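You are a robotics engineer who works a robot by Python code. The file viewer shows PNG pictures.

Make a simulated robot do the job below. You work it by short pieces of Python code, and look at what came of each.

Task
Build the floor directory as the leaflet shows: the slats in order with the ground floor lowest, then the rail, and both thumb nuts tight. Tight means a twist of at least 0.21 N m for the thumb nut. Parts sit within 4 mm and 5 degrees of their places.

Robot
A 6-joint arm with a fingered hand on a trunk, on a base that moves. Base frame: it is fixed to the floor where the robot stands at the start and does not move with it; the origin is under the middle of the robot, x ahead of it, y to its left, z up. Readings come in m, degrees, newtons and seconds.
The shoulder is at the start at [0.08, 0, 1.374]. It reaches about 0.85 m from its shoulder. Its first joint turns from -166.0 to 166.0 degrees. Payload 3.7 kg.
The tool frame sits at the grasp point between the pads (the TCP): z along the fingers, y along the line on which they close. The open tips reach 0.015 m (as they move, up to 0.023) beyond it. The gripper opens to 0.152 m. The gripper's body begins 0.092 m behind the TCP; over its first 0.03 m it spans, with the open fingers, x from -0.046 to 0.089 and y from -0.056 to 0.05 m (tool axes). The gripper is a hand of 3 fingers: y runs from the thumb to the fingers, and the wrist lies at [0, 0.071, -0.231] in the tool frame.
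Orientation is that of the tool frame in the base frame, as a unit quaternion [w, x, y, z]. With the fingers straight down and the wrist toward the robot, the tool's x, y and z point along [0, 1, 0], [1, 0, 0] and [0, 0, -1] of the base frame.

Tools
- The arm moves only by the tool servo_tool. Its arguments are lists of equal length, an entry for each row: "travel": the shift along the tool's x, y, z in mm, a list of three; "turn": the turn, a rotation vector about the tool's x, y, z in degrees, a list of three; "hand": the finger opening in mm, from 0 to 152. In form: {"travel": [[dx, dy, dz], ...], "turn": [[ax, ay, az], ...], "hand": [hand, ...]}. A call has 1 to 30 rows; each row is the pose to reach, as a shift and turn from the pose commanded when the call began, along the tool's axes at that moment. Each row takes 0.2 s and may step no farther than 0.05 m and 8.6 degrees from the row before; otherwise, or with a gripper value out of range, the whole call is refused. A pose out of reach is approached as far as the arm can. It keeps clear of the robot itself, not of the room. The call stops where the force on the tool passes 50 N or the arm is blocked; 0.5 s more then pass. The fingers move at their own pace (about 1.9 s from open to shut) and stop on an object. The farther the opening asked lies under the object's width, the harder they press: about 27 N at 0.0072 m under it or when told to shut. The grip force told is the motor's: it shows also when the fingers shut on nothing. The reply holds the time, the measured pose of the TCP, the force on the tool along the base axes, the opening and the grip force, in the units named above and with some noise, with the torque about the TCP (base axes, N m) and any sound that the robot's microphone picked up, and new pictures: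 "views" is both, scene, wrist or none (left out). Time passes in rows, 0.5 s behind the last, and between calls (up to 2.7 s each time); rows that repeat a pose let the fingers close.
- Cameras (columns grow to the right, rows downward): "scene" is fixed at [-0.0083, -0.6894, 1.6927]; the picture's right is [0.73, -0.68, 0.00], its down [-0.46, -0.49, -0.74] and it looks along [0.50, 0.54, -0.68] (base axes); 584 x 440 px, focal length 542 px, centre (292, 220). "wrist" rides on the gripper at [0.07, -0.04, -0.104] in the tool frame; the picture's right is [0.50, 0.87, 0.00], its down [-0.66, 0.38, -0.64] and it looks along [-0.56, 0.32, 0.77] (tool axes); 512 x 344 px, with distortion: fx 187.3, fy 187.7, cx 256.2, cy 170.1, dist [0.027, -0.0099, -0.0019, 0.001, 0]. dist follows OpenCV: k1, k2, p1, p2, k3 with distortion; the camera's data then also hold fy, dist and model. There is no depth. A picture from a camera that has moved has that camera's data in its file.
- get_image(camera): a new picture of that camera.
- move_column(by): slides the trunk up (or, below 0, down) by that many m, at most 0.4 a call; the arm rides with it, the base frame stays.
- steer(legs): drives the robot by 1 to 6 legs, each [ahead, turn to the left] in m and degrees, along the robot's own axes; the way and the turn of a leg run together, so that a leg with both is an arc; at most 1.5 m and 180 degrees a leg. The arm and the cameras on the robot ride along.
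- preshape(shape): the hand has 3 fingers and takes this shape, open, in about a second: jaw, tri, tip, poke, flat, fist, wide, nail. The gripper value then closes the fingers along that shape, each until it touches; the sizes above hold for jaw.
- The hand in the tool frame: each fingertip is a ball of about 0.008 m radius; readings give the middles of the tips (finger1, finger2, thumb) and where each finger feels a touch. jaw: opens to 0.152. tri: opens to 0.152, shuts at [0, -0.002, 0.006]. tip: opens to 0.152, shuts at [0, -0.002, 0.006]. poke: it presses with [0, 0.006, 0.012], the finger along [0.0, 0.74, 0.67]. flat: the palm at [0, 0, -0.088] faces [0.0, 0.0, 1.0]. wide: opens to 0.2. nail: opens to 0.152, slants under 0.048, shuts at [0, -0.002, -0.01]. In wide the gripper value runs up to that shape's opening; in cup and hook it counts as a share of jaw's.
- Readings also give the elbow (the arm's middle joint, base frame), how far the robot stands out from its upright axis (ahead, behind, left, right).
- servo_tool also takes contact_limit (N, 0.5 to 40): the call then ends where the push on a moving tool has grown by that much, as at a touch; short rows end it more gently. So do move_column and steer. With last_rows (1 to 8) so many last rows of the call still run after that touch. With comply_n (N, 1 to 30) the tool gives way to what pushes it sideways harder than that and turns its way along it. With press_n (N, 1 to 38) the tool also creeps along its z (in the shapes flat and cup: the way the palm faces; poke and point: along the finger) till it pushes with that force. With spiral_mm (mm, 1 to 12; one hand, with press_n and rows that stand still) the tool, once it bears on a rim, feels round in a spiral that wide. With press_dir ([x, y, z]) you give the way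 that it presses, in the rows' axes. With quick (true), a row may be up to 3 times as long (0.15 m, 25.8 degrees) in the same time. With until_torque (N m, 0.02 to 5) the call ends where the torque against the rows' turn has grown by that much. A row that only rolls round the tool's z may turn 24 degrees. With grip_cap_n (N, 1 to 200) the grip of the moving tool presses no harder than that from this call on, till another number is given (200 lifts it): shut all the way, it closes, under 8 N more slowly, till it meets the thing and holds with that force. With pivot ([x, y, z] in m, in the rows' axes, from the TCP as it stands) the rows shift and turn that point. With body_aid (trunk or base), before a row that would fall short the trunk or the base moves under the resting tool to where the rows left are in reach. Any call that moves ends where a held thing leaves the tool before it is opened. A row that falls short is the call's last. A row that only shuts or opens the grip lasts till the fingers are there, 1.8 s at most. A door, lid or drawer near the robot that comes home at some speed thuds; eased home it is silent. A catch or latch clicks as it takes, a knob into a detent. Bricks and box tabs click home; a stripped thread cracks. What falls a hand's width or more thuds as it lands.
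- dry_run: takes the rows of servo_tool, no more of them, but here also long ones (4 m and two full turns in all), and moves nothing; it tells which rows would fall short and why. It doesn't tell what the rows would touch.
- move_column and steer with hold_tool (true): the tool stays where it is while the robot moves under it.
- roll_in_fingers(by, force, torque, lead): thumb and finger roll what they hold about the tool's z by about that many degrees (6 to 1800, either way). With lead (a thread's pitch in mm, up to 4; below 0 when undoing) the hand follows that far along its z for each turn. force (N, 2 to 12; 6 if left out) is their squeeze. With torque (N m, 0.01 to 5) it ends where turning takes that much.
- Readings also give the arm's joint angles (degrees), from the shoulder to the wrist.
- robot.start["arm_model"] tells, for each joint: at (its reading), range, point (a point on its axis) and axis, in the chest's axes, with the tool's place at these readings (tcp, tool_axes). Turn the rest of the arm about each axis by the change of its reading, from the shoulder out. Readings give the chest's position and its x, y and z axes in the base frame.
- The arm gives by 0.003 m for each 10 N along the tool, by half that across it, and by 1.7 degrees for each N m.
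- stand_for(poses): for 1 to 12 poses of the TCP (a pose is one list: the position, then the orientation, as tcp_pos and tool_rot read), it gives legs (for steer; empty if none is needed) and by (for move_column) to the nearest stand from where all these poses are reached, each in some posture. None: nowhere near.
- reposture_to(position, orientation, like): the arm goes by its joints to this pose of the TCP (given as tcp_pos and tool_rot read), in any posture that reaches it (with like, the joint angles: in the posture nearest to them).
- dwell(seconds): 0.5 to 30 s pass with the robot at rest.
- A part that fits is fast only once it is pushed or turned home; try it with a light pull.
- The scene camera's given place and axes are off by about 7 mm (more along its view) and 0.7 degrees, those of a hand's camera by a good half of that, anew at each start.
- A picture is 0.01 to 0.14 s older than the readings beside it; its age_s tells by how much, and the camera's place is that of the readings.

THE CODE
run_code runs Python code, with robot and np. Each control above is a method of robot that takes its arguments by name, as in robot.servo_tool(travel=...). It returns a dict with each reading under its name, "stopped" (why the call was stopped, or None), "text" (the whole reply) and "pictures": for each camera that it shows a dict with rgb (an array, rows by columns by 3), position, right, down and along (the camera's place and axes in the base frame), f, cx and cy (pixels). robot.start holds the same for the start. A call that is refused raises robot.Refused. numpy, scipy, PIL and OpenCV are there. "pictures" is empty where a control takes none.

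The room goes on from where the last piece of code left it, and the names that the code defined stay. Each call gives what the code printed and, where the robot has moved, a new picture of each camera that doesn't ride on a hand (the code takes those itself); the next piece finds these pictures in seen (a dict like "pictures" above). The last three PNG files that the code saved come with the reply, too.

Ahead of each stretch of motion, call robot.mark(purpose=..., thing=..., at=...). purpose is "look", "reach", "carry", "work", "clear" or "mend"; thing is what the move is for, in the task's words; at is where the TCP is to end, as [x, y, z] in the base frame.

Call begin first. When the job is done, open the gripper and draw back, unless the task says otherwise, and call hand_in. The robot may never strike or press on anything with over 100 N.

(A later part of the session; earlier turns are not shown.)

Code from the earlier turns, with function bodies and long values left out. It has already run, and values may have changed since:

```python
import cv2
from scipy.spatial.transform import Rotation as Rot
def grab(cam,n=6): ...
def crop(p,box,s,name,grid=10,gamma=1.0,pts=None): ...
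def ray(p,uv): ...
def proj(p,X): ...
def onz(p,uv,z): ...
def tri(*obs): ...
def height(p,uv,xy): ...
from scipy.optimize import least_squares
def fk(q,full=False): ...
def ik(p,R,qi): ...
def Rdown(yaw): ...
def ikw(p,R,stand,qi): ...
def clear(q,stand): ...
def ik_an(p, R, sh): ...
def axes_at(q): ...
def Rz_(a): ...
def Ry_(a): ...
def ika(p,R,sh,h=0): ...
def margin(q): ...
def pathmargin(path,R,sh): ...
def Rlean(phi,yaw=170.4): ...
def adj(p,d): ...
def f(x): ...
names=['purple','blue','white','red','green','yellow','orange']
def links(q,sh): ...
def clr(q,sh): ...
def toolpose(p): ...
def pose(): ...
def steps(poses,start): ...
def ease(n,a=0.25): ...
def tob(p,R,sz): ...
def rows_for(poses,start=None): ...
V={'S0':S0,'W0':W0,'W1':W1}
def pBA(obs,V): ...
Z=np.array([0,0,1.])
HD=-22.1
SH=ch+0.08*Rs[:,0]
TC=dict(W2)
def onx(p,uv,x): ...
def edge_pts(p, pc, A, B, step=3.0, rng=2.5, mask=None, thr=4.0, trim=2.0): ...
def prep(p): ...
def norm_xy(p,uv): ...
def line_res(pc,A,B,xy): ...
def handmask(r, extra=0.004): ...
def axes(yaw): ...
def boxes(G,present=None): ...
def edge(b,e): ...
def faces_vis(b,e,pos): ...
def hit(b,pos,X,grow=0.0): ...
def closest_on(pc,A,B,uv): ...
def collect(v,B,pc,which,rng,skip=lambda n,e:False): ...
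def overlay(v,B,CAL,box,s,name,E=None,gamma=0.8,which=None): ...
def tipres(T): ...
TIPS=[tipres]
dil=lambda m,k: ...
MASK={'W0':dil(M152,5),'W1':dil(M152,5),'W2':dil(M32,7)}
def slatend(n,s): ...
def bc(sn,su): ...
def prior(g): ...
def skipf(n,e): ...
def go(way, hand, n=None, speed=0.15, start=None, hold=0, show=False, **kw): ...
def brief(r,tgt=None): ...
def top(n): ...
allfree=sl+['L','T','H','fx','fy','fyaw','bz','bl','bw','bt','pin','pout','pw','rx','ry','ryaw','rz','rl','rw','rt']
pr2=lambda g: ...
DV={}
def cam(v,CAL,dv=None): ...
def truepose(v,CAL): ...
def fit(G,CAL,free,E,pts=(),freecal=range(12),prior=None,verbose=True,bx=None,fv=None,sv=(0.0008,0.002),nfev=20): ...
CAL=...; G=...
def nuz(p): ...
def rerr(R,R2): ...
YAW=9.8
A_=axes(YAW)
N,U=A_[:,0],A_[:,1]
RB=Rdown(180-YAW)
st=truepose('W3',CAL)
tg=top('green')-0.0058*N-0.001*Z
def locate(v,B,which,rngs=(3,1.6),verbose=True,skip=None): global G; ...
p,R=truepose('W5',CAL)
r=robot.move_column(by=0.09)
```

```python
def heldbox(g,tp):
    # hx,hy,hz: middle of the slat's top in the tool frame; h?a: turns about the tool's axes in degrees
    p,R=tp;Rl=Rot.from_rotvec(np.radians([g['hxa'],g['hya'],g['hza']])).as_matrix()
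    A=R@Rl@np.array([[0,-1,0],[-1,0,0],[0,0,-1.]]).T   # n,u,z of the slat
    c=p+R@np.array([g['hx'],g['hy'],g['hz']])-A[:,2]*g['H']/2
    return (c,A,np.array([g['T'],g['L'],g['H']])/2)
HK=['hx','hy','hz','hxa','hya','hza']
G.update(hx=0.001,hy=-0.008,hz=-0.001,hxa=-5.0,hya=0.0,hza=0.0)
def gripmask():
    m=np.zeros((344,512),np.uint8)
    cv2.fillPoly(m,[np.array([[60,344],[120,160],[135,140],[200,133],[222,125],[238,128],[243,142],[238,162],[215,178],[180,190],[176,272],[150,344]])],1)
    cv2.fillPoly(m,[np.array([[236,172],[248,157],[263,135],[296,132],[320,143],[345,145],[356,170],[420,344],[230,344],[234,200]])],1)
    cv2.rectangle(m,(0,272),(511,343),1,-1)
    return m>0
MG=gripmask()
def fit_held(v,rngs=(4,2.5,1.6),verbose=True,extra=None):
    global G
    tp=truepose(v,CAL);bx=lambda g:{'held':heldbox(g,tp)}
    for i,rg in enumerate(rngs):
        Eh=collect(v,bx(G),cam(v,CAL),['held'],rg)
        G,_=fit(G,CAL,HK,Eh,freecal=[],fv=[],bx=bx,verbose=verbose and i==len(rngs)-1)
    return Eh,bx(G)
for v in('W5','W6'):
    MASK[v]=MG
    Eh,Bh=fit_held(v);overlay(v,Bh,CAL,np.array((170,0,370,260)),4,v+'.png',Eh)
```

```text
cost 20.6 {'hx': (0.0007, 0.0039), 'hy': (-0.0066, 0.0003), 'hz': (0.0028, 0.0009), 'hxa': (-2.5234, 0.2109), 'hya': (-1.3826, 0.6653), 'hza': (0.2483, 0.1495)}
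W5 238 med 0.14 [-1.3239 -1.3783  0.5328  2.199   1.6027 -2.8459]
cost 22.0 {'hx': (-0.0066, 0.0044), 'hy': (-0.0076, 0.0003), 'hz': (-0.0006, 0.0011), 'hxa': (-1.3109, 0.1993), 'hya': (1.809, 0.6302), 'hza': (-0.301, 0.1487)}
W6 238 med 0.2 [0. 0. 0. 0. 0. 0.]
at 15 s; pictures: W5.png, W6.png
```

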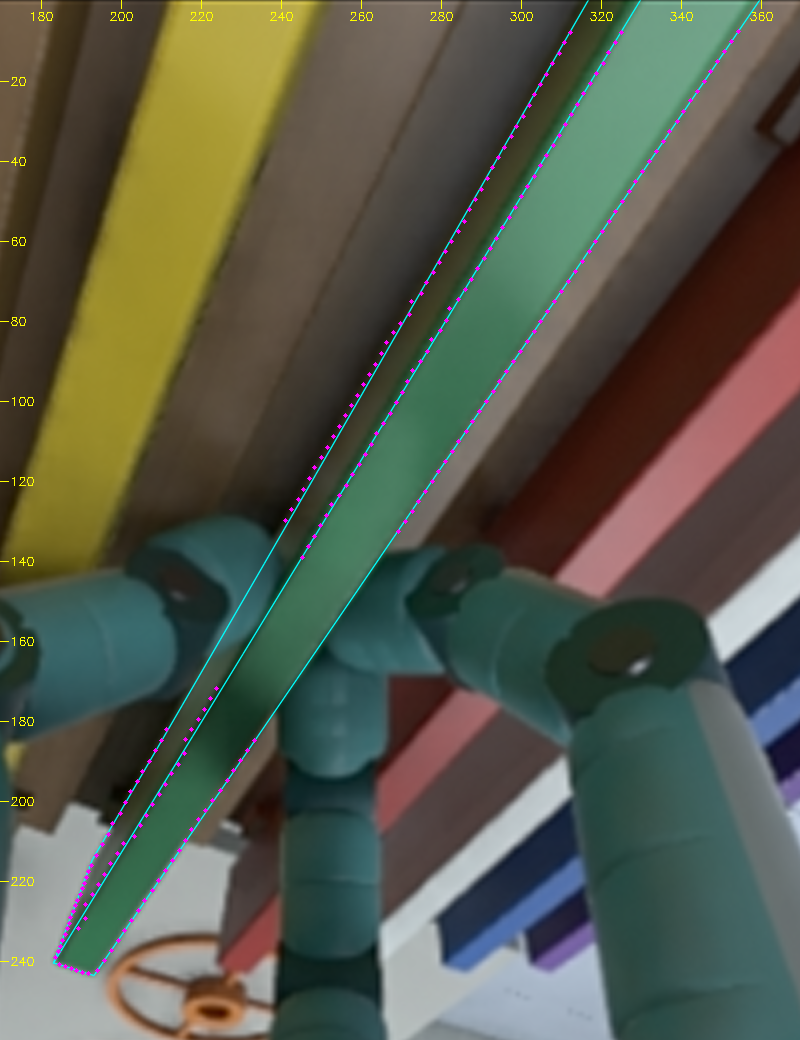

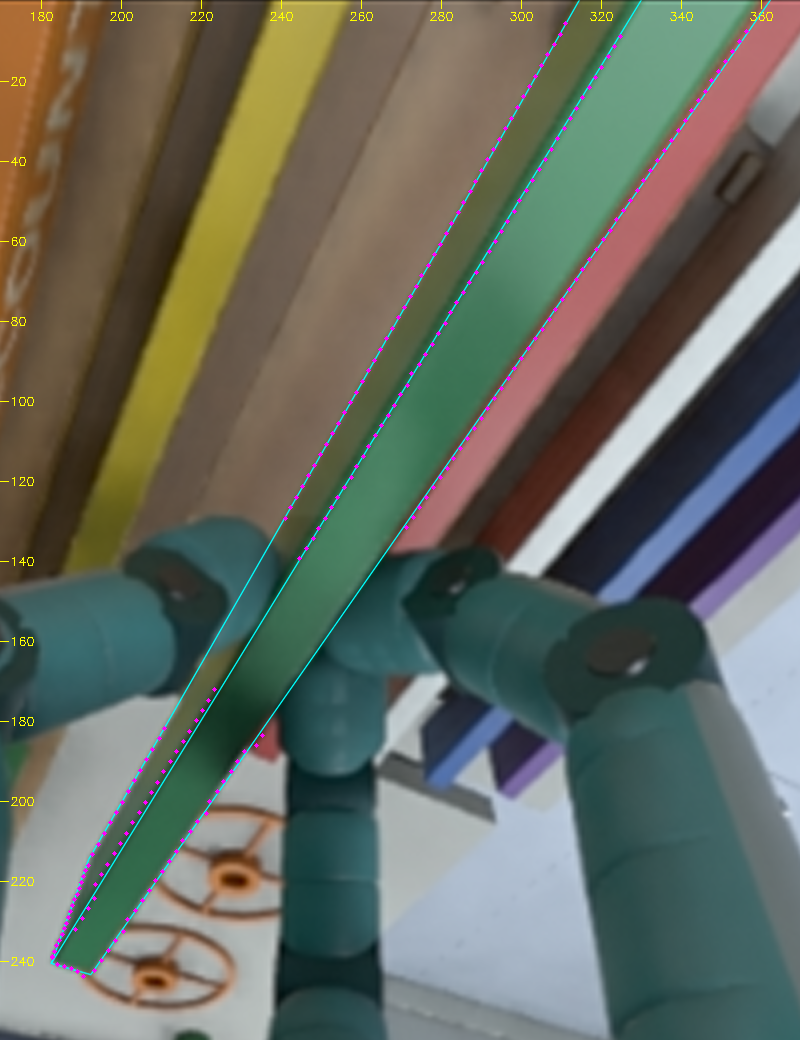

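```python
def fit_held(v,rngs=(4,2.5,1.6),verbose=True,pri=None,sv=None):
    global G
    tp=truepose(v,CAL);bx=lambda g:{'held':heldbox(g,tp)}
    for i,rg in enumerate(rngs):
        Eh=collect(v,bx(G),cam(v,CAL),['held'],rg)
        G,_=fit(G,CAL,HK,Eh,freecal=[],fv=[],bx=bx,verbose=verbose and i==len(rngs)-1,prior=pri)
    return Eh,bx(G)
hp=lambda g:np.array([(g['hx']-0.0008)/0.0004,(g['hz']-0.0)/0.0003])
for v in('W5','W6'):Eh,Bh=fit_held(v,rngs=(2.5,1.6),pri=hp)
SW=np.array([[0,-1,0],[-1,0,0],[0,0,-1.]]).T
def tool_for(ptop,A,g=None):
    g=g or G;Rl=Rot.from_rotvec(np.radians([g['hxa'],g['hya'],g['hza']])).as_matrix()
    R=A@SW.T@Rl.T;return np.array(ptop)-R@np.array([g['hx'],g['hy'],g['hz']]),R
def F(n,u,z):return np.array([G['fx'],G['fy'],0])+axes(G['fyaw'])@[n,u,z]
def inF(p):return axes(G['fyaw']).T@(np.array(p)-[G['fx'],G['fy'],0])
E6=locate('W6',boxes(G),['white','blue','purple','yellow'],verbose=True)
st=truepose('W6',CAL);print(inF(st[0]))
pt,Rt=tool_for(F(0,0,1.062),axes(G['fyaw']))
way=[(F(0.053,0.32,1.02),RB),(F(0.035,0.18,1.076),RB),(F(0.005,0.035,1.076),Rt),(pt,Rt)]
poses,tr,tu,h=go(way,8,speed=0.2,start=st,show=True)
print(len(tr),robot.dry_run(travel=tr,turn=tu,hand=h)['text'])
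for p,R in poses[::2]:print(inF(p),ika(p,R,SH+[0,0,0.087],HD)[0].round(0))
```

```text
cost 24.5 {'hx': (0.0008, 0.0004), 'hy': (-0.0072, 0.0001), 'hz': (0.0003, 0.0003), 'hxa': (-1.6603, 0.1766), 'hya': (-0.2964, 0.1572), 'hza': (-0.1347, 0.0496)}
W5 235 med 0.3 [-1.3239 -1.3783  0.5328  2.199   1.6027 -2.8459]
cost 24.6 {'hx': (0.0006, 0.0004), 'hy': (-0.0074, 0.0001), 'hz': (-0.0004, 0.0003), 'hxa': (-0.9673, 0.1672), 'hya': (0.0775, 0.157), 'hza': (0.08, 0.0499)}
W6 236 med 0.27 [0. 0. 0. 0. 0. 0.]
cost 14.0 {}
W6 361 med 0.12 [-0.1857 -1.395  -0.29    2.5772 -0.1877 -1.4646]
[0.0635 0.3591 0.922 ]
13 every row is in reach
fingertips at the last pose, as now bent (base frame): [[0.57, -0.05, 1.06], [0.572, -0.038, 1.06], [0.594, -0.048, 1.056]]
[0.0626 0.3574 0.9336] [ -71.   40.    0.   44.  -37.  -66. -111.]
[0.0568 0.3372 0.995 ] [ -70.   34.    0.   69.  -34.  -81. -123.]
[0.0474 0.2821 1.0471] [ -68.   28.    0.   93.  -32.  -94. -135.]
[0.037  0.1932 1.0753] [ -61.   19.    0.  115.  -30. -103. -146.]
[0.0222 0.1075 1.076 ] [ -52.    9.    0.  130.  -25. -105. -155.]
[0.0034 0.0299 1.0755] [ -40.    0.    0.  142.  -18. -104. -163.]
[-0.0074  0.0006  1.0614] [ -34.   -5.    0.  144.  -14.  -99. -166.]
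at 15 s; pictures: scene
```

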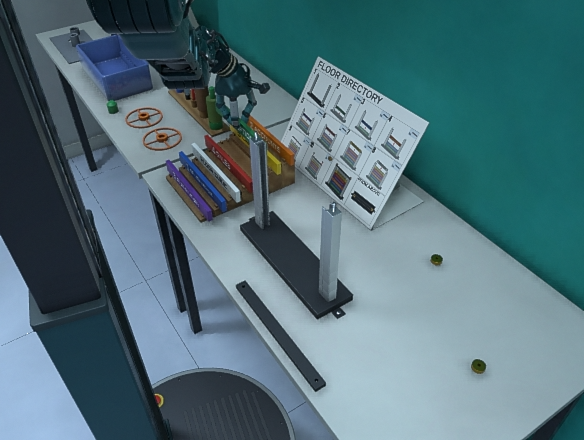

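```python
r=go(way,8,speed=0.2,start=st)
V['W7']=prep(grab('wrist',8));MASK['W7']=MG;V['S7']=prep(grab('scene',8))
crop(V['W7'],(0,0,512,344),3,'a.png',grid=20,gamma=0.7)
crop(V['W7'],(160,180,240,275),12,'b.png',grid=10,gamma=0.7)
crop(V['S7'],(235,95,355,230),8,'c.png',gamma=0.7)
```

```text
t 17.9 stop None F [-1.1, -0.2, -0.7] M [0.0, 0.02, 0.0] w 0.015 ff 25.8 tips [[0.0061, 0.0032, 0.0024], [-0.006, 0.0028, 0.0018], [0.0, -0.0189, 0.0075]] q [-33.5, -5.0, 0.0, 143.7, -13.3, -99.5, -165.9] trunk 1.4612
  > touch: [[0.0039, -0.001, 0.006], [-0.0042, -0.0012, 0.0062], [0.0002, -0.0137, 0.0066]]
  pose [ 0.5769 -0.0456  1.063 ] read [0.5763, -0.0441, 1.0623] err mm (n,u,z) [ 0.67 -0.03  1.53] rot [0.35 0.45 0.31]
at 18 s; pictures: scene, a.png, b.png, c.png
```

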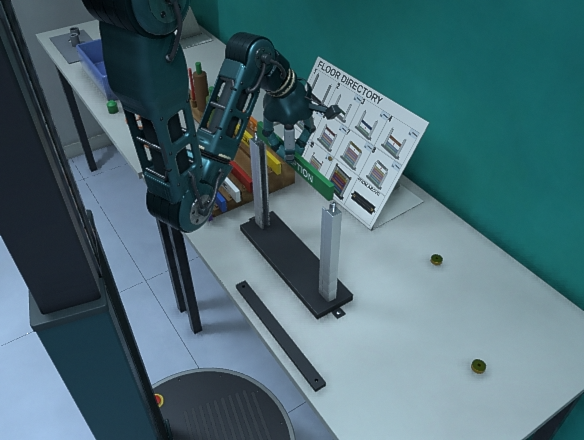

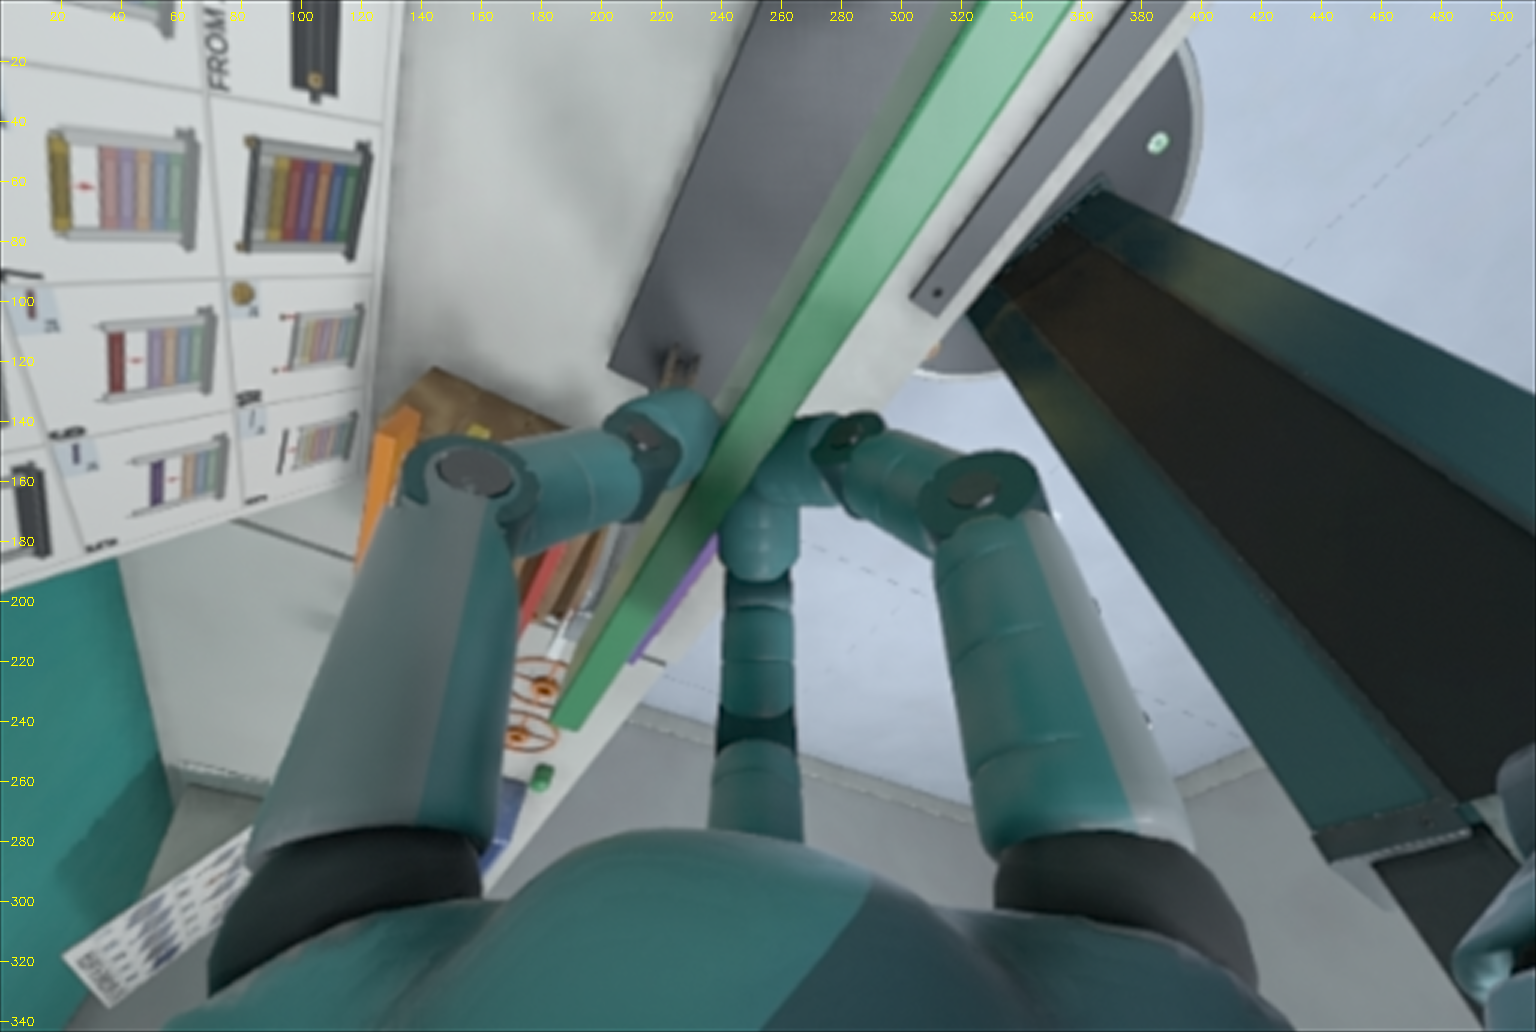

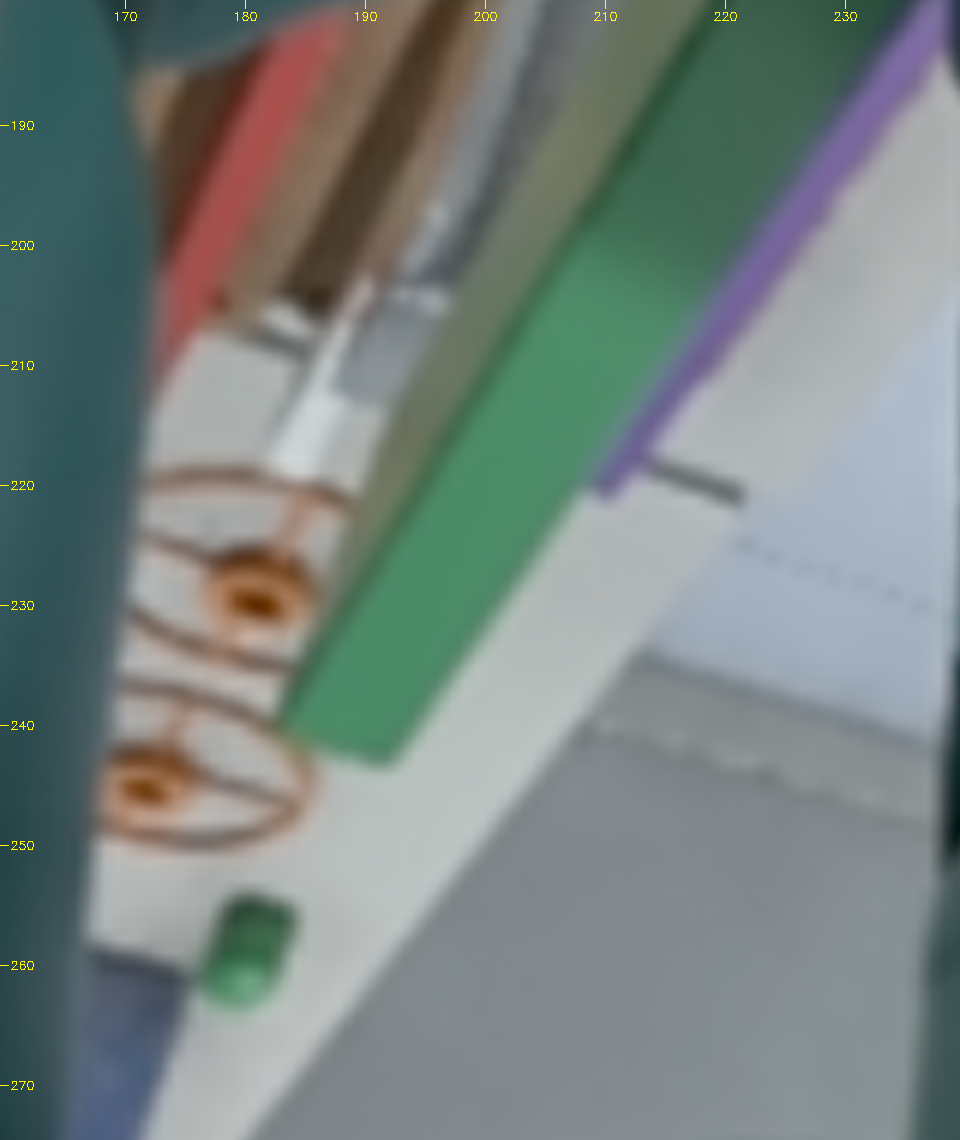

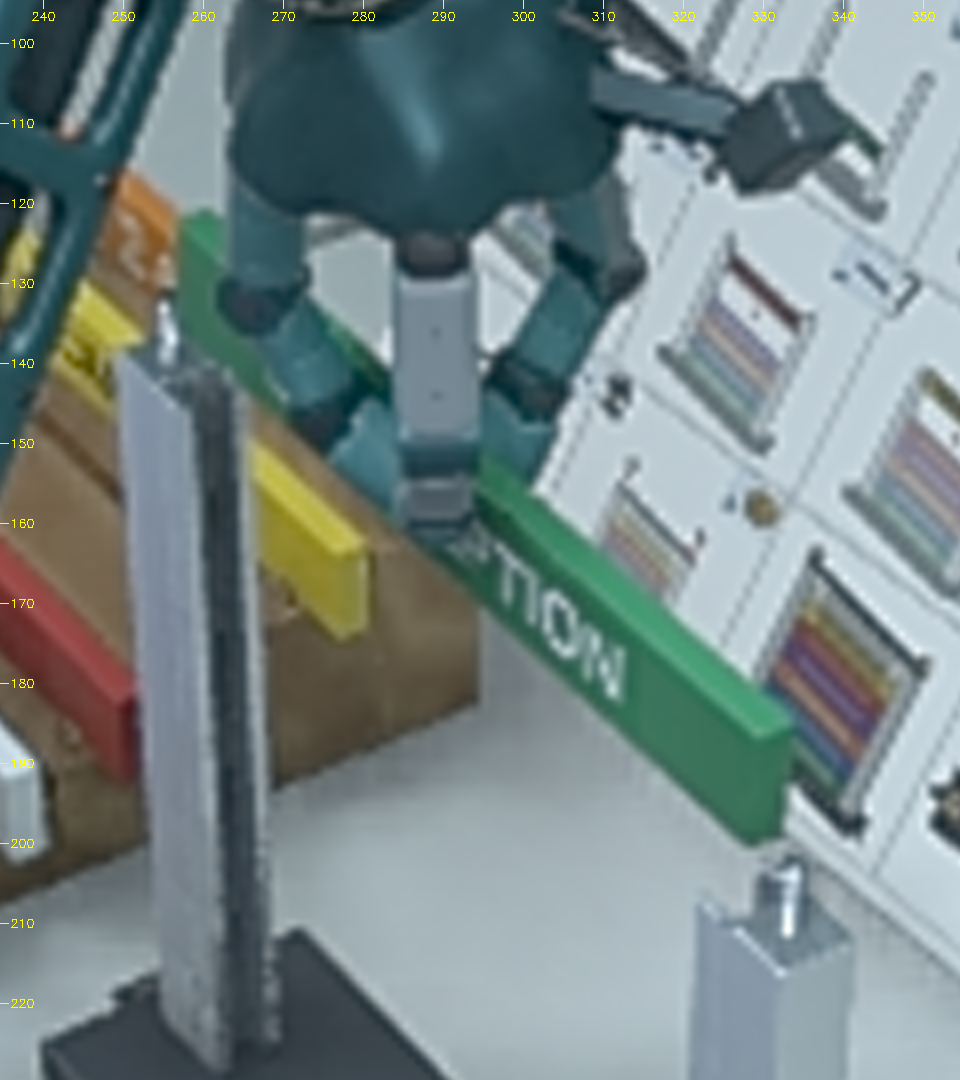

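```python
SK=['sn','su','sz','sna','sua','sza']
def freebox(g,dims=None,pre='s'):
    A0=axes(g['fyaw']);A=A0@Rot.from_rotvec(np.radians([g[pre+'na'],g[pre+'ua'],g[pre+'za']])).as_matrix()
    d=np.array([g['T'],g['L'],g['H']]) if dims is None else dims
    return (np.array([g['fx'],g['fy'],0])+A0@[g[pre+'n'],g[pre+'u'],g[pre+'z']]-A[:,2]*d[2]/2,A,d/2)
def set_s(b):
    c,A,h=b;G.update(zip(SK,np.r_[inF(c+A[:,2]*h[2]),np.degrees(Rot.from_matrix(axes(G['fyaw']).T@A).as_rotvec())]))
set_s(heldbox(G,truepose('W7',CAL)))
def bx7(g):
    B=boxes(g);B['held']=freebox(g);return B
def polymask(shape,*polys):
    m=np.zeros(shape,np.uint8)
    for p in polys:cv2.fillPoly(m,[np.array(p)],1)
    return m>0
MASK['S7']=polymask((440,584),[[262,90],[320,90],[318,135],[305,157],[294,155],[294,165],[283,165],[274,155],[261,136]],[[0,0],[270,0],[255,110],[240,160],[215,215],[160,240],[150,440],[0,440]])
E7=[]
for it,rg in enumerate((3,2,1.5)):
    B=bx7(G);B7={k:b for k,b in B.items() if k!='green'}
    E7=collect('W7',B7,cam('W7',CAL),['held','base','rail','postL'],rg,lambda n,e:skipf(n,e))+collect('S7',B7,cam('S7',CAL),['held'],rg)
    if it<2:G,_=fit(G,CAL,SK,E7,freecal=[],bx=bx7,verbose=it==1)
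overlay('W7',B7,CAL,np.array((160,0,400,260)),4,'a.png',E7,which=['held','base','rail','postL'])
overlay('S7',B7,CAL,np.array((235,105,355,230)),8,'b.png',E7,which=['held','postR','postL'])
```

```text
cost 86.6 {'sn': (0.0032, 0.0003), 'su': (0.0006, 0.0005), 'sz': (1.062, 0.0004), 'sna': (0.8966, 0.1053), 'sua': (0.2879, 0.1686), 'sza': (0.5742, 0.0599)}
S7 77 med 0.11 [0. 0. 0. 0. 0. 0.]
W7 334 med 0.37 [-2.2033 -1.2804  1.3644 -1.108  -0.7264 -4.7178]
at 18 s; pictures: a.png, b.png
```

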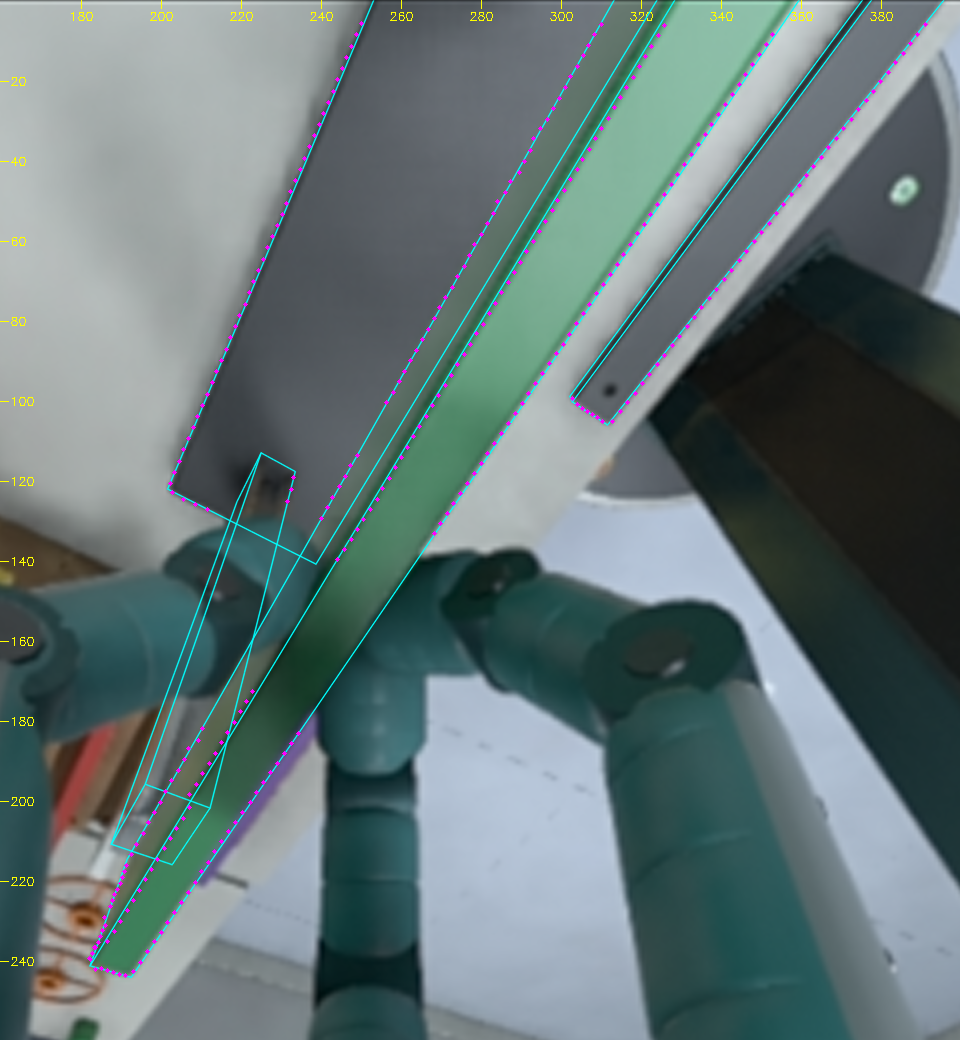

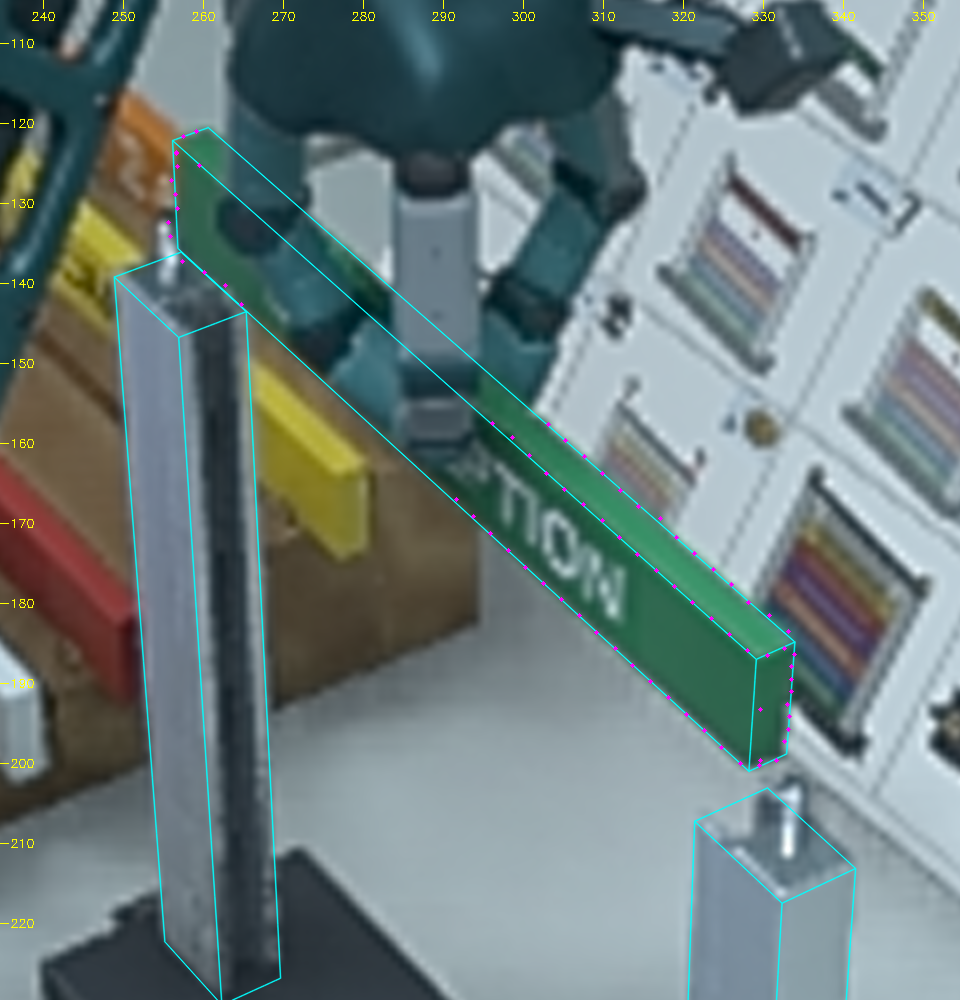

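```python
G.update(rs=0.001,rp=0.001,rb=0.001,gb=0.130)
def rho(g,n):return g['rp'] if n.startswith(('post','body')) else g['rb'] if n in('base','rail','hrail') else g['rs']
def fit(G,CAL,free,E,pts=(),freecal=range(12),prior=None,verbose=True,bx=None,fv=None,sv=(0.001,0.0025),nfev=15,showv=True):
    bx=bx or boxes
    vs=sorted(set(e[0] for e in E)|set(p[0] for p in pts));fv=[v for v in vs if v[0]=='W'] if fv is None else fv
    freecal=list(freecal);nf=len(free);nc=nf+len(freecal)
    x0=np.r_[[G[k] for k in free],CAL[freecal],np.ravel([DV.get(v,np.zeros(6)) for v in fv])]
    sc=np.array([0.1 if k.endswith(('a','yaw')) else 0.001 for k in free]+[0.001]*(len(x0)-nf))
    def un(x):
        g=dict(G);g.update(zip(free,x[:nf]));c=CAL.copy();c[freecal]=x[nf:nc];return g,c,dict(zip(fv,x[nc:].reshape(-1,6)))
    if E:
        B0=bx(G);C0={v:cam(v,CAL) for v in vs};ns=sorted(set(e[1] for e in E));bi=np.array([ns.index(e[1]) for e in E])
        inner=np.array([all(faces_vis(B0[n],e,C0[v]['position'])) for v,n,e,uv,xy in E])
        ea=np.array([np.eye(3)[e[2][0]] for e in E]);es=np.array([np.insert([e[2][1],e[2][2]],e[2][0],0) for e in E],float)
        vi=np.array([vs.index(e[0]) for e in E]);idx=np.concatenate([[i]*len(e[4]) for i,e in enumerate(E)])
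        XY=np.concatenate([e[4] for e in E]);wt=np.concatenate([[min(1,np.sqrt(8/len(e[4])))/(0.6 if inn else 0.3)]*len(e[4]) for e,inn in zip(E,inner)])
    def lines(g,C):
        B=bx(g);c=np.array([B[n][0] for n in ns])[bi];A=np.array([B[n][1] for n in ns])[bi];h=np.array([B[n][2] for n in ns])[bi];rr=np.array([rho(g,n) for n in ns])[bi][:,None]
        Rc=np.array([np.stack([C[v]['right'],C[v]['down'],C[v]['along']]) for v in vs]);Pc=np.array([C[v]['position'] for v in vs])[vi];F_=np.array([C[v]['f'] for v in vs])
        d=np.einsum('ijk,ik->ij',A,ea);o=np.einsum('ijk,ik->ij',A,es);K=c+np.einsum('ijk,ik->ij',A,es*h)-rr*o
        m=np.cross(K-Pc,d);m/=np.linalg.norm(m,axis=1)[:,None];m*=np.sign((m*o).sum(1))[:,None]
        K=K+rr*np.where(inner[:,None],o/np.sqrt(2),m)
        l=np.einsum('ijk,ik->ij',Rc[vi],np.cross(K-Pc,d));l*=(F_[vi]/np.hypot(l[:,0],l[:,1]))[:,None];l=l[idx]
        return (XY*l[:,:2]).sum(1)+l[:,2]
    rob=lambda r:np.sign(r)*np.sqrt(2*(np.sqrt(1+(r/0.7)**2)-1))*0.7
    def f(x):
        g,c,dv=un(x);C={v:cam(v,c,dv.get(v)) for v in vs}
        r=[rob(lines(g,C)*wt)] if E else []
        for v,fn,uv,sg in pts:r.append(rob((proj(C[v],fn(g))[0]-uv)/sg))
        if freecal:
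            T=adj(TC,c[6:12])
            for fn in TIPS:r.append(np.atleast_1d(fn(T)))
            r+=[c[:3]/0.006,c[3:6]/0.008,c[6:9]/0.003,c[9:12]/0.005]
        r.append((x[:nf]-x0[:nf])/sc[:nf]/20)
        for d in dv.values():r+=[d[:3]/sv[0],d[3:]/sv[1]]
        if prior:r.append(prior(g) if prior.__code__.co_argcount==1 else prior(g,C,c))
        return np.concatenate(r)
    s=least_squares(f,x0,x_scale=sc,max_nfev=nfev)
    g,c,dv=un(s.x);DV.update(dv);sd=np.sqrt(np.diag(np.linalg.pinv((s.jac*sc).T@(s.jac*sc))))*sc
    if verbose:
        if freecal:print('cal',c,'\ncal sd',sd[nf:nc])
        print('cost',round(s.cost,1),' '.join('%s=%.4f(%.4f)'%(k,g[k],d) if not k.endswith(('a','yaw')) else '%s=%.2f(%.2f)'%(k,g[k],d) for k,d in zip(free,sd)))
        if E:rr=lines(g,{v:cam(v,c) for v in vs})
        for i,v in enumerate(vs):
            m=(vi[idx]==i) if E else np.zeros(0,bool)
            if m.any() and showv:print(v,m.sum(),'med',np.median(abs(rr[m])).round(2),(DV.get(v,np.zeros(6))*1000).round(1))
    return g,c
crop(V['S7'],(243,125,273,155),28,'a.png',grid=5,gamma=0.9)
crop(V['S7'],(315,192,345,222),28,'b.png',grid=5,gamma=1.2)
crop(V['W7'],(182,185,212,220),26,'c.png',grid=5,gamma=1.2)
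```

```text
at 18 s; pictures: a.png, b.png, c.png
```

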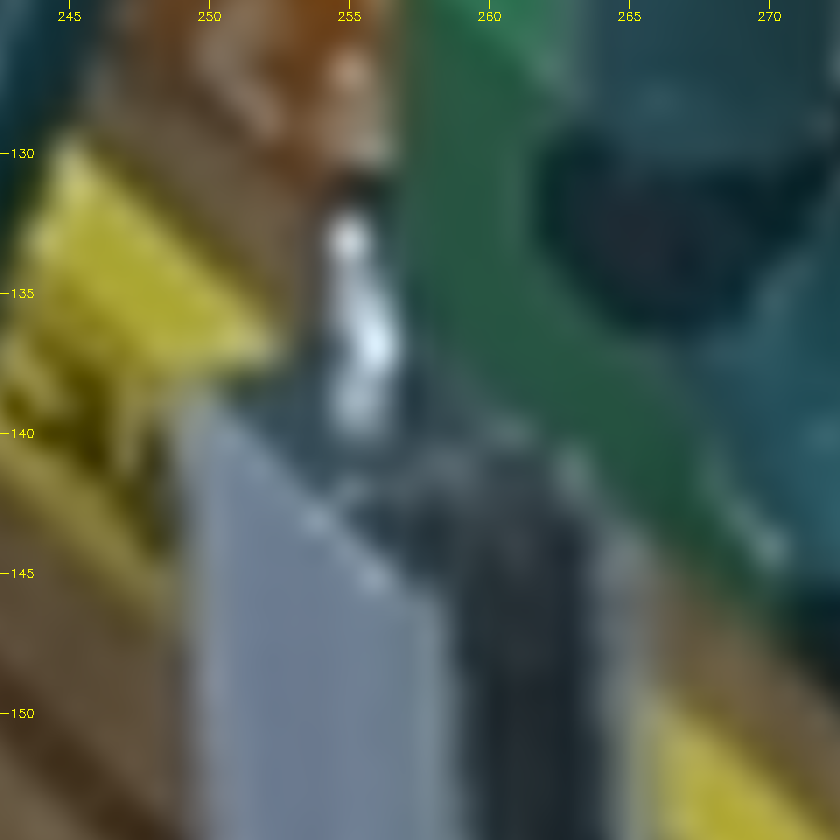

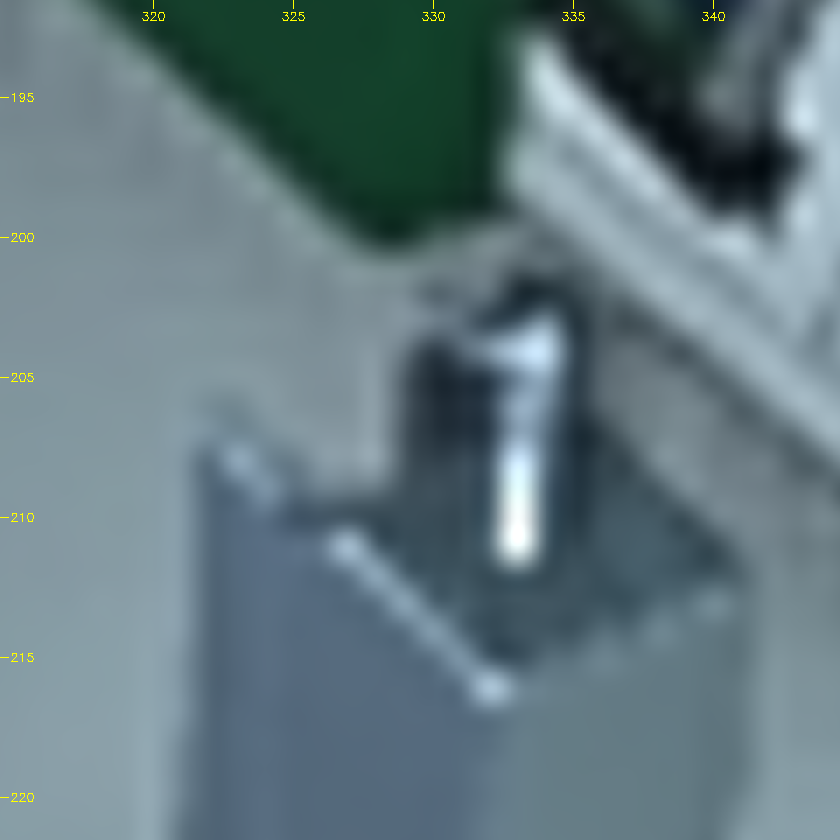

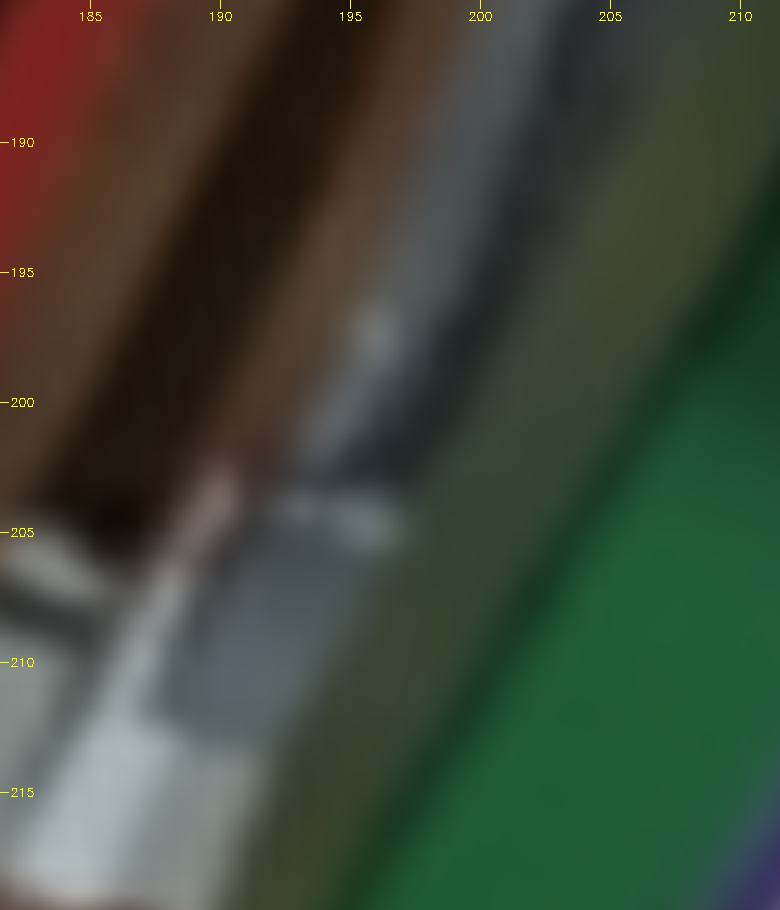

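```python
def FP(fn):return lambda g:np.array([g['fx'],g['fy'],0])+axes(g['fyaw'])@np.array(fn(g))
G.update(gb=0.135,pz=1.011,sth=0.02)
ppts=[('S0',FP(lambda g:[-g['pw']/2+.0005,-g['pout']+.0005,g['pz']-.0003]),np.array([332.1,216.1]),0.3),
('S0',FP(lambda g:[g['pw']/2,-g['pout'],g['pz']]),np.array([341.3,211.7]),0.4),
('S0',FP(lambda g:[-g['pw']/2+.0005,-g['gb']-.0005,g['pz']-.0003]),np.array([326.9,211.0]),0.3),
('S0',FP(lambda g:[-g['pw']/2,g['pout'],g['pz']]),np.array([249,138.2]),0.4),
('S0',FP(lambda g:[-g['pw']/2+.0005,g['gb']+.0005,g['pz']-.0003]),np.array([254,143.1]),0.3),
('W7',FP(lambda g:[g['pw']/2,g['pout'],g['pz']]),np.array([187,212.3]),0.3),
('W7',FP(lambda g:[g['pw']/2,g['gb'],g['pz']]),np.array([191.8,203.6]),0.5),
('S0',FP(lambda g:[0,-g['hs'],g['pz']+g['sth']]),np.array([333.5,202.7]),0.5),
('S0',FP(lambda g:[0,g['hs'],g['pz']+g['sth']]),np.array([255.2,131.5]),0.5)]
def RH(s):return lambda g:np.array([g['rx'],g['ry'],g['rz']])+axes(g['ryaw'])[:,1]*s*g['hs']
ppts+=[('S0',RH(1),np.array([243.1,286.1]),0.3),('S0',RH(-1),np.array([316,379.9]),0.3),('W1',RH(1),np.array([199.4,203.6]),0.4),('W7',RH(1),np.array([312.1,97.2]),0.3)]
MASK['W4']=MASK['W3']
def gather():
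    B=boxes(G);E=[]
    for v in('S0','W1','W2','W3','W4','W6'):
        w={'S0':names+['base','rail','postL','postR'],'W1':names+['base','rail','postL','postR'],'W4':['green','red','white','blue','purple'],'W6':['white','blue','purple','yellow']}.get(v,names[:-1])
        Bv=B if v!='W6' else {**{k:b for k,b in B.items() if k!='green'},'held':heldbox(G,truepose('W6',CAL))}
        E+=collect(v,Bv,cam(v,CAL),w,1.6,skipf)
    B7={k:b for k,b in bx7(G).items() if k!='green'}
    E+=collect('W7',B7,cam('W7',CAL),['held','base','rail'],1.8,skipf)+collect('S7',B7,cam('S7',CAL),['held'],1.6)
    return E
def tp_from(C,c):
    T=adj(TC,c[6:12]);R=np.stack([C['right'],C['down'],C['along']],1)@np.stack([T['right'],T['down'],T['along']]);return C['position']-R@T['position'],R
def pr7(g,C,c):
    p,R=tp_from(C['W7'],c);b=freebox(g);h=R.T@(b[0]+b[1][:,2]*b[2][2]-p)
    return np.r_[pr2(g),(h[0]-0.0008)/0.0007,(h[2]-0)/0.0007,(g['rs']-0.001)/0.0005,(g['rp']-0.001)/0.0003,(g['rb']-0.001)/0.0004]
free7=allfree+SK+['pz','gb','hs','sth','rs','rp','rb']
for it in range(2):
    E=gather();G,CAL=fit(G,CAL,free7,E,ppts,prior=pr7,bx=bx7,verbose=it==1)
def inhand(v,b):
    p,R=truepose(v,CAL);return dict(zip(HK,np.r_[R.T@(b[0]+b[1][:,2]*b[2][2]-p),np.degrees(Rot.from_matrix(R.T@b[1]@SW.T).as_rotvec())]))
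print({k:round(float(x),4) for k,x in inhand('W7',freebox(G)).items()})
print(inF(truepose('W7',CAL)[0]),inF(toolpose(V['W7'])[0]),inF(pt))
print([(proj(cam(v,CAL),fn(G))[0]-uv).round(1) for v,fn,uv,s in ppts])
```

```text
cal [-0.0057  0.0031 -0.007  -0.0074 -0.0018  0.0101  0.0031  0.0013 -0.0019  0.0045 -0.0036  0.0006] 
cal sd [0.0023 0.0021 0.0034 0.0014 0.0015 0.0014 0.0003 0.0004 0.0008 0.0014 0.0018 0.0016]
cost 295.6 purplex=0.5459(0.0006) purpley=0.3226(0.0006) purplez=0.7866(0.0009) purplea=9.86(0.12) bluex=0.5870(0.0005) bluey=0.3155(0.0006) bluez=0.7988(0.0008) bluea=9.89(0.11) whitex=0.6284(0.0005) whitey=0.3085(0.0005) whitez=0.8110(0.0008) whitea=9.88(0.11) redx=0.6695(0.0005) redy=0.3012(0.0006) redz=0.8229(0.0008) reda=9.89(0.11) greenx=0.7108(0.0005) greeny=0.2939(0.0006) greenz=0.8348(0.0008) greena=9.88(0.11) yellowx=0.7521(0.0006) yellowy=0.2867(0.0007) yellowz=0.8467(0.0008) yellowa=9.88(0.12) orangex=0.7933(0.0006) orangey=0.2792(0.0008) orangez=0.8585(0.0009) orangea=9.80(0.13) L=0.2577(0.0007) T=0.0112(0.0001) H=0.0348(0.0003) fx=0.5821(0.0008) fy=-0.0474(0.0010) fyaw=9.88(0.11) bz=0.7581(0.0010) bl=0.3375(0.0010) bw=0.0986(0.0005) bt=0.0169(0.0006) pin=0.1193(0.0005) pout=0.1547(0.0005) pw=0.0218(0.0004) rx=0.4201(0.0011) ry=-0.1703(0.0013) ryaw=9.93(0.14) rz=0.7519(0.0012) rl=0.3140(0.0011) rw=0.0254(0.0005) rt=0.0106(0.0009) sn=0.0033(0.0004) su=0.0009(0.0006) sz=1.0630(0.0009) sna=0.86(0.13) sua=0.56(0.22) sza=0.47(0.08) pz=1.0122(0.0010) gb=0.1344(0.0008) hs=0.1424(0.0005) sth=0.0201(0.0010) rs=0.0003(0.0003) rp=0.0008(0.0003) rb=0.0010(0.0004)
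S0 755 med 0.13 [0. 0. 0. 0. 0. 0.]
S7 76 med 0.09 [0. 0. 0. 0. 0. 0.]
W1 629 med 0.2 [ 1.  -0.  -0.3 -1.8 -1.6  1.4]
W2 580 med 0.17 [ 0.4  1.1 -0.4  0.6 -0.5 -0.5]
W3 744 med 0.14 [ 1.3  0.8  0.   1.4  2.2 -0.3]
W4 766 med 0.17 [-0.4 -0.9  0.5  1.1  0.4 -1.1]
W6 360 med 0.11 [ 0.3 -0.8 -0.4  2.2  0.2 -0.1]
W7 329 med 0.14 [-0.9 -0.4  0.4 -1.2  0.7 -1.1]
{'hx': 0.0006, 'hy': -0.0081, 'hz': -0.0004, 'hxa': -1.0443, 'hya': -0.3738, 'hza': 0.0592}
[-0.0048  0.0014  1.0625] [-0.0055  0.0009  1.063 ] [-0.0061  0.0009  1.0614]
[array([0.4, 0.3]), array([0.4, 0.4]), array([-0.6, -0.3]), array([-0.3,  0. ]), array([-0.5, -0.6]), array([-0.1, -0.2]), array([-0.1,  0.1]), array([ 0.1, -0.1]), array([0.1, 0.1]), array([-0. , -0.1]), array([ 0. , -0.1]), array([-0. ,  0.1]), array([-0.2,  0. ])]
at 18 s; pictures: none, as the robot has not moved
```

```python
YAW=G['fyaw'];A_=axes(YAW);N,U=A_[:,0],A_[:,1];RB=Rdown(180-YAW)
G.update(inhand('W7',freebox(G)))
st=truepose('W7',CAL);pt,Rt=tool_for(F(0,0,1.050),axes(G['fyaw']))
r=go([(pt,Rt)],8,n=4,start=st)
CMD=(pt,Rt)
def shots(k,n=8):
    V['W%d'%k]=prep(grab('wrist',n));V['S%d'%k]=prep(grab('scene',n));MASK['W%d'%k]=MG;return 'W%d'%k,'S%d'%k
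def scenemask(tp,extra=0.003):
    # the hand as the scene camera sees it
    p,R=tp;C=cam('S0',CAL);m=np.zeros((440,584),np.uint8)
    for az,r0 in((30,0.007),(150,0.007),(-90,0.019)):
        e=np.array([np.cos(np.radians(az)),np.sin(np.radians(az))]);chain=np.array([[r0,0.005],[r0+0.016,-0.013],[0.045+r0*0.4,-0.04],[0.036,-0.092]])
        for k in range(3):
            for c in np.linspace(chain[k],chain[k+1],10):
                X=p+R@np.r_[c[0]*e,c[1]];u=proj(C,X)[0];cv2.circle(m,(int(round(u[0])),int(round(u[1]))),int(round((0.0095+extra)*542/((X-C['position'])@C['along']))),1,-1)
    for X,rad in((p+R@[0,0,-0.11],0.055),(p+R@[0.075,-0.043,-0.11],0.022),(p+R@[0,0.04,-0.18],0.05),(p+R@[0,0.07,-0.23],0.05)):
        u=proj(C,X)[0];cv2.circle(m,(int(u[0]),int(u[1])),int(rad*542/((X-C['position'])@C['along'])),1,-1)
    return m>0
ARM=polymask((440,584),[[0,0],[270,0],[255,110],[240,160],[215,215],[160,240],[150,440],[0,440]])
def measure(k,present,rngs=(3,2,1.5),hpri=None,show=True,cmd=None):
    global G
    w,s='W%d'%k,'S%d'%k;tp=cmd or truepose(w,CAL)
    set_s(heldbox(G,tp));MASK[s]=scenemask(tp)|ARM
    h0=hpri or (G['hx'],G['hz'],0.0008)
    def pr(g,C,c):
        p,R=tp_from(C[w],c);b=freebox(g);h=R.T@(b[0]+b[1][:,2]*b[2][2]-p);return np.array([(h[0]-h0[0])/h0[2],(h[2]-h0[1])/h0[2]])
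    def bx(g):
        B=boxes(g,present);B['held']=freebox(g);B.update(placed(g));return B
    for it,rg in enumerate(rngs):
        B=bx(G);Em=collect(w,B,cam(w,CAL),['held','base','rail'],rg,skipf)+collect(s,B,cam(s,CAL),['held'],min(rg,2.2))
        G,_=fit(G,CAL,SK,Em,freecal=[],bx=bx,prior=pr,verbose=it==len(rngs)-1)
    G.update(inhand(w,freebox(G)));print({k:round(float(G[k]),4) for k in HK})
    c,A,h=freebox(G)
    for nm,sg in(('L',1),('R',-1)):print(nm,'bottom end n,u,z',(inF(c+sg*A[:,1]*h[1]-A[:,2]*h[2])*1000).round(1))
    if show:
        overlay(w,bx(G),CAL,np.array((160,0,400,260)),4,'a.png',Em,which=['held','base','rail','postL'])
        overlay(s,bx(G),CAL,np.array((235,105,355,230)),8,'b.png',Em,which=['held'])
    return Em
PLACED=[]
def placed(g):return {'p%d'%i:(F(0,0,g['bz']+(i+0.5)*g['H']),axes(g['fyaw']),np.array([g['T'],g['L'],g['H']])/2) for i in range(len(PLACED))}
INRACK=[n for n in names if n!='green']
shots(8);Em=measure(8,INRACK,cmd=CMD)
crop(V['W8'],(175,180,225,250),14,'c.png',grid=10,gamma=1.0)
```

```text
t 19.0 stop None F [0.2, -0.1, -1.4] M [0.01, 0.03, 0.0] w 0.0151 ff 26.7 tips [[0.0061, 0.0032, 0.0024], [-0.006, 0.0028, 0.0018], [0.0, -0.0189, 0.0075]] q [-35.2, -7.8, 0.0, 142.4, -15.5, -95.7, -164.2] trunk 1.4612
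  > touch: [[0.0042, -0.0009, 0.0063], [-0.0045, -0.0007, 0.0052], [-0.0005, -0.014, 0.0067]]
  pose [ 0.5725 -0.0452  1.0487] read [0.5713, -0.0466, 1.0493] err mm (n,u,z) [-1.74 -0.08 -0.71] rot [-0.2  -0.08 -0.11]
cost 45.2 sn=-0.0013(0.0003) su=-0.0013(0.0005) sz=1.0501(0.0005) sna=-0.21(0.12) sua=0.71(0.19) sza=-0.04(0.06)
S8 92 med 0.2 [0. 0. 0. 0. 0. 0.]
W8 324 med 0.15 [ 0.4 -0.7 -0.1 -0.9  0.   0.2]
{'hx': 0.0012, 'hy': -0.0087, 'hz': -0.0015, 'hxa': -1.8029, 'hya': -0.3326, 'hza': -0.0191}
L bottom end n,u,z [  -1.7  127.4 1014.9]
R bottom end n,u,z [  -1.9 -130.3 1015.8]
at 19 s; pictures: scene, a.png, b.png, c.png
```

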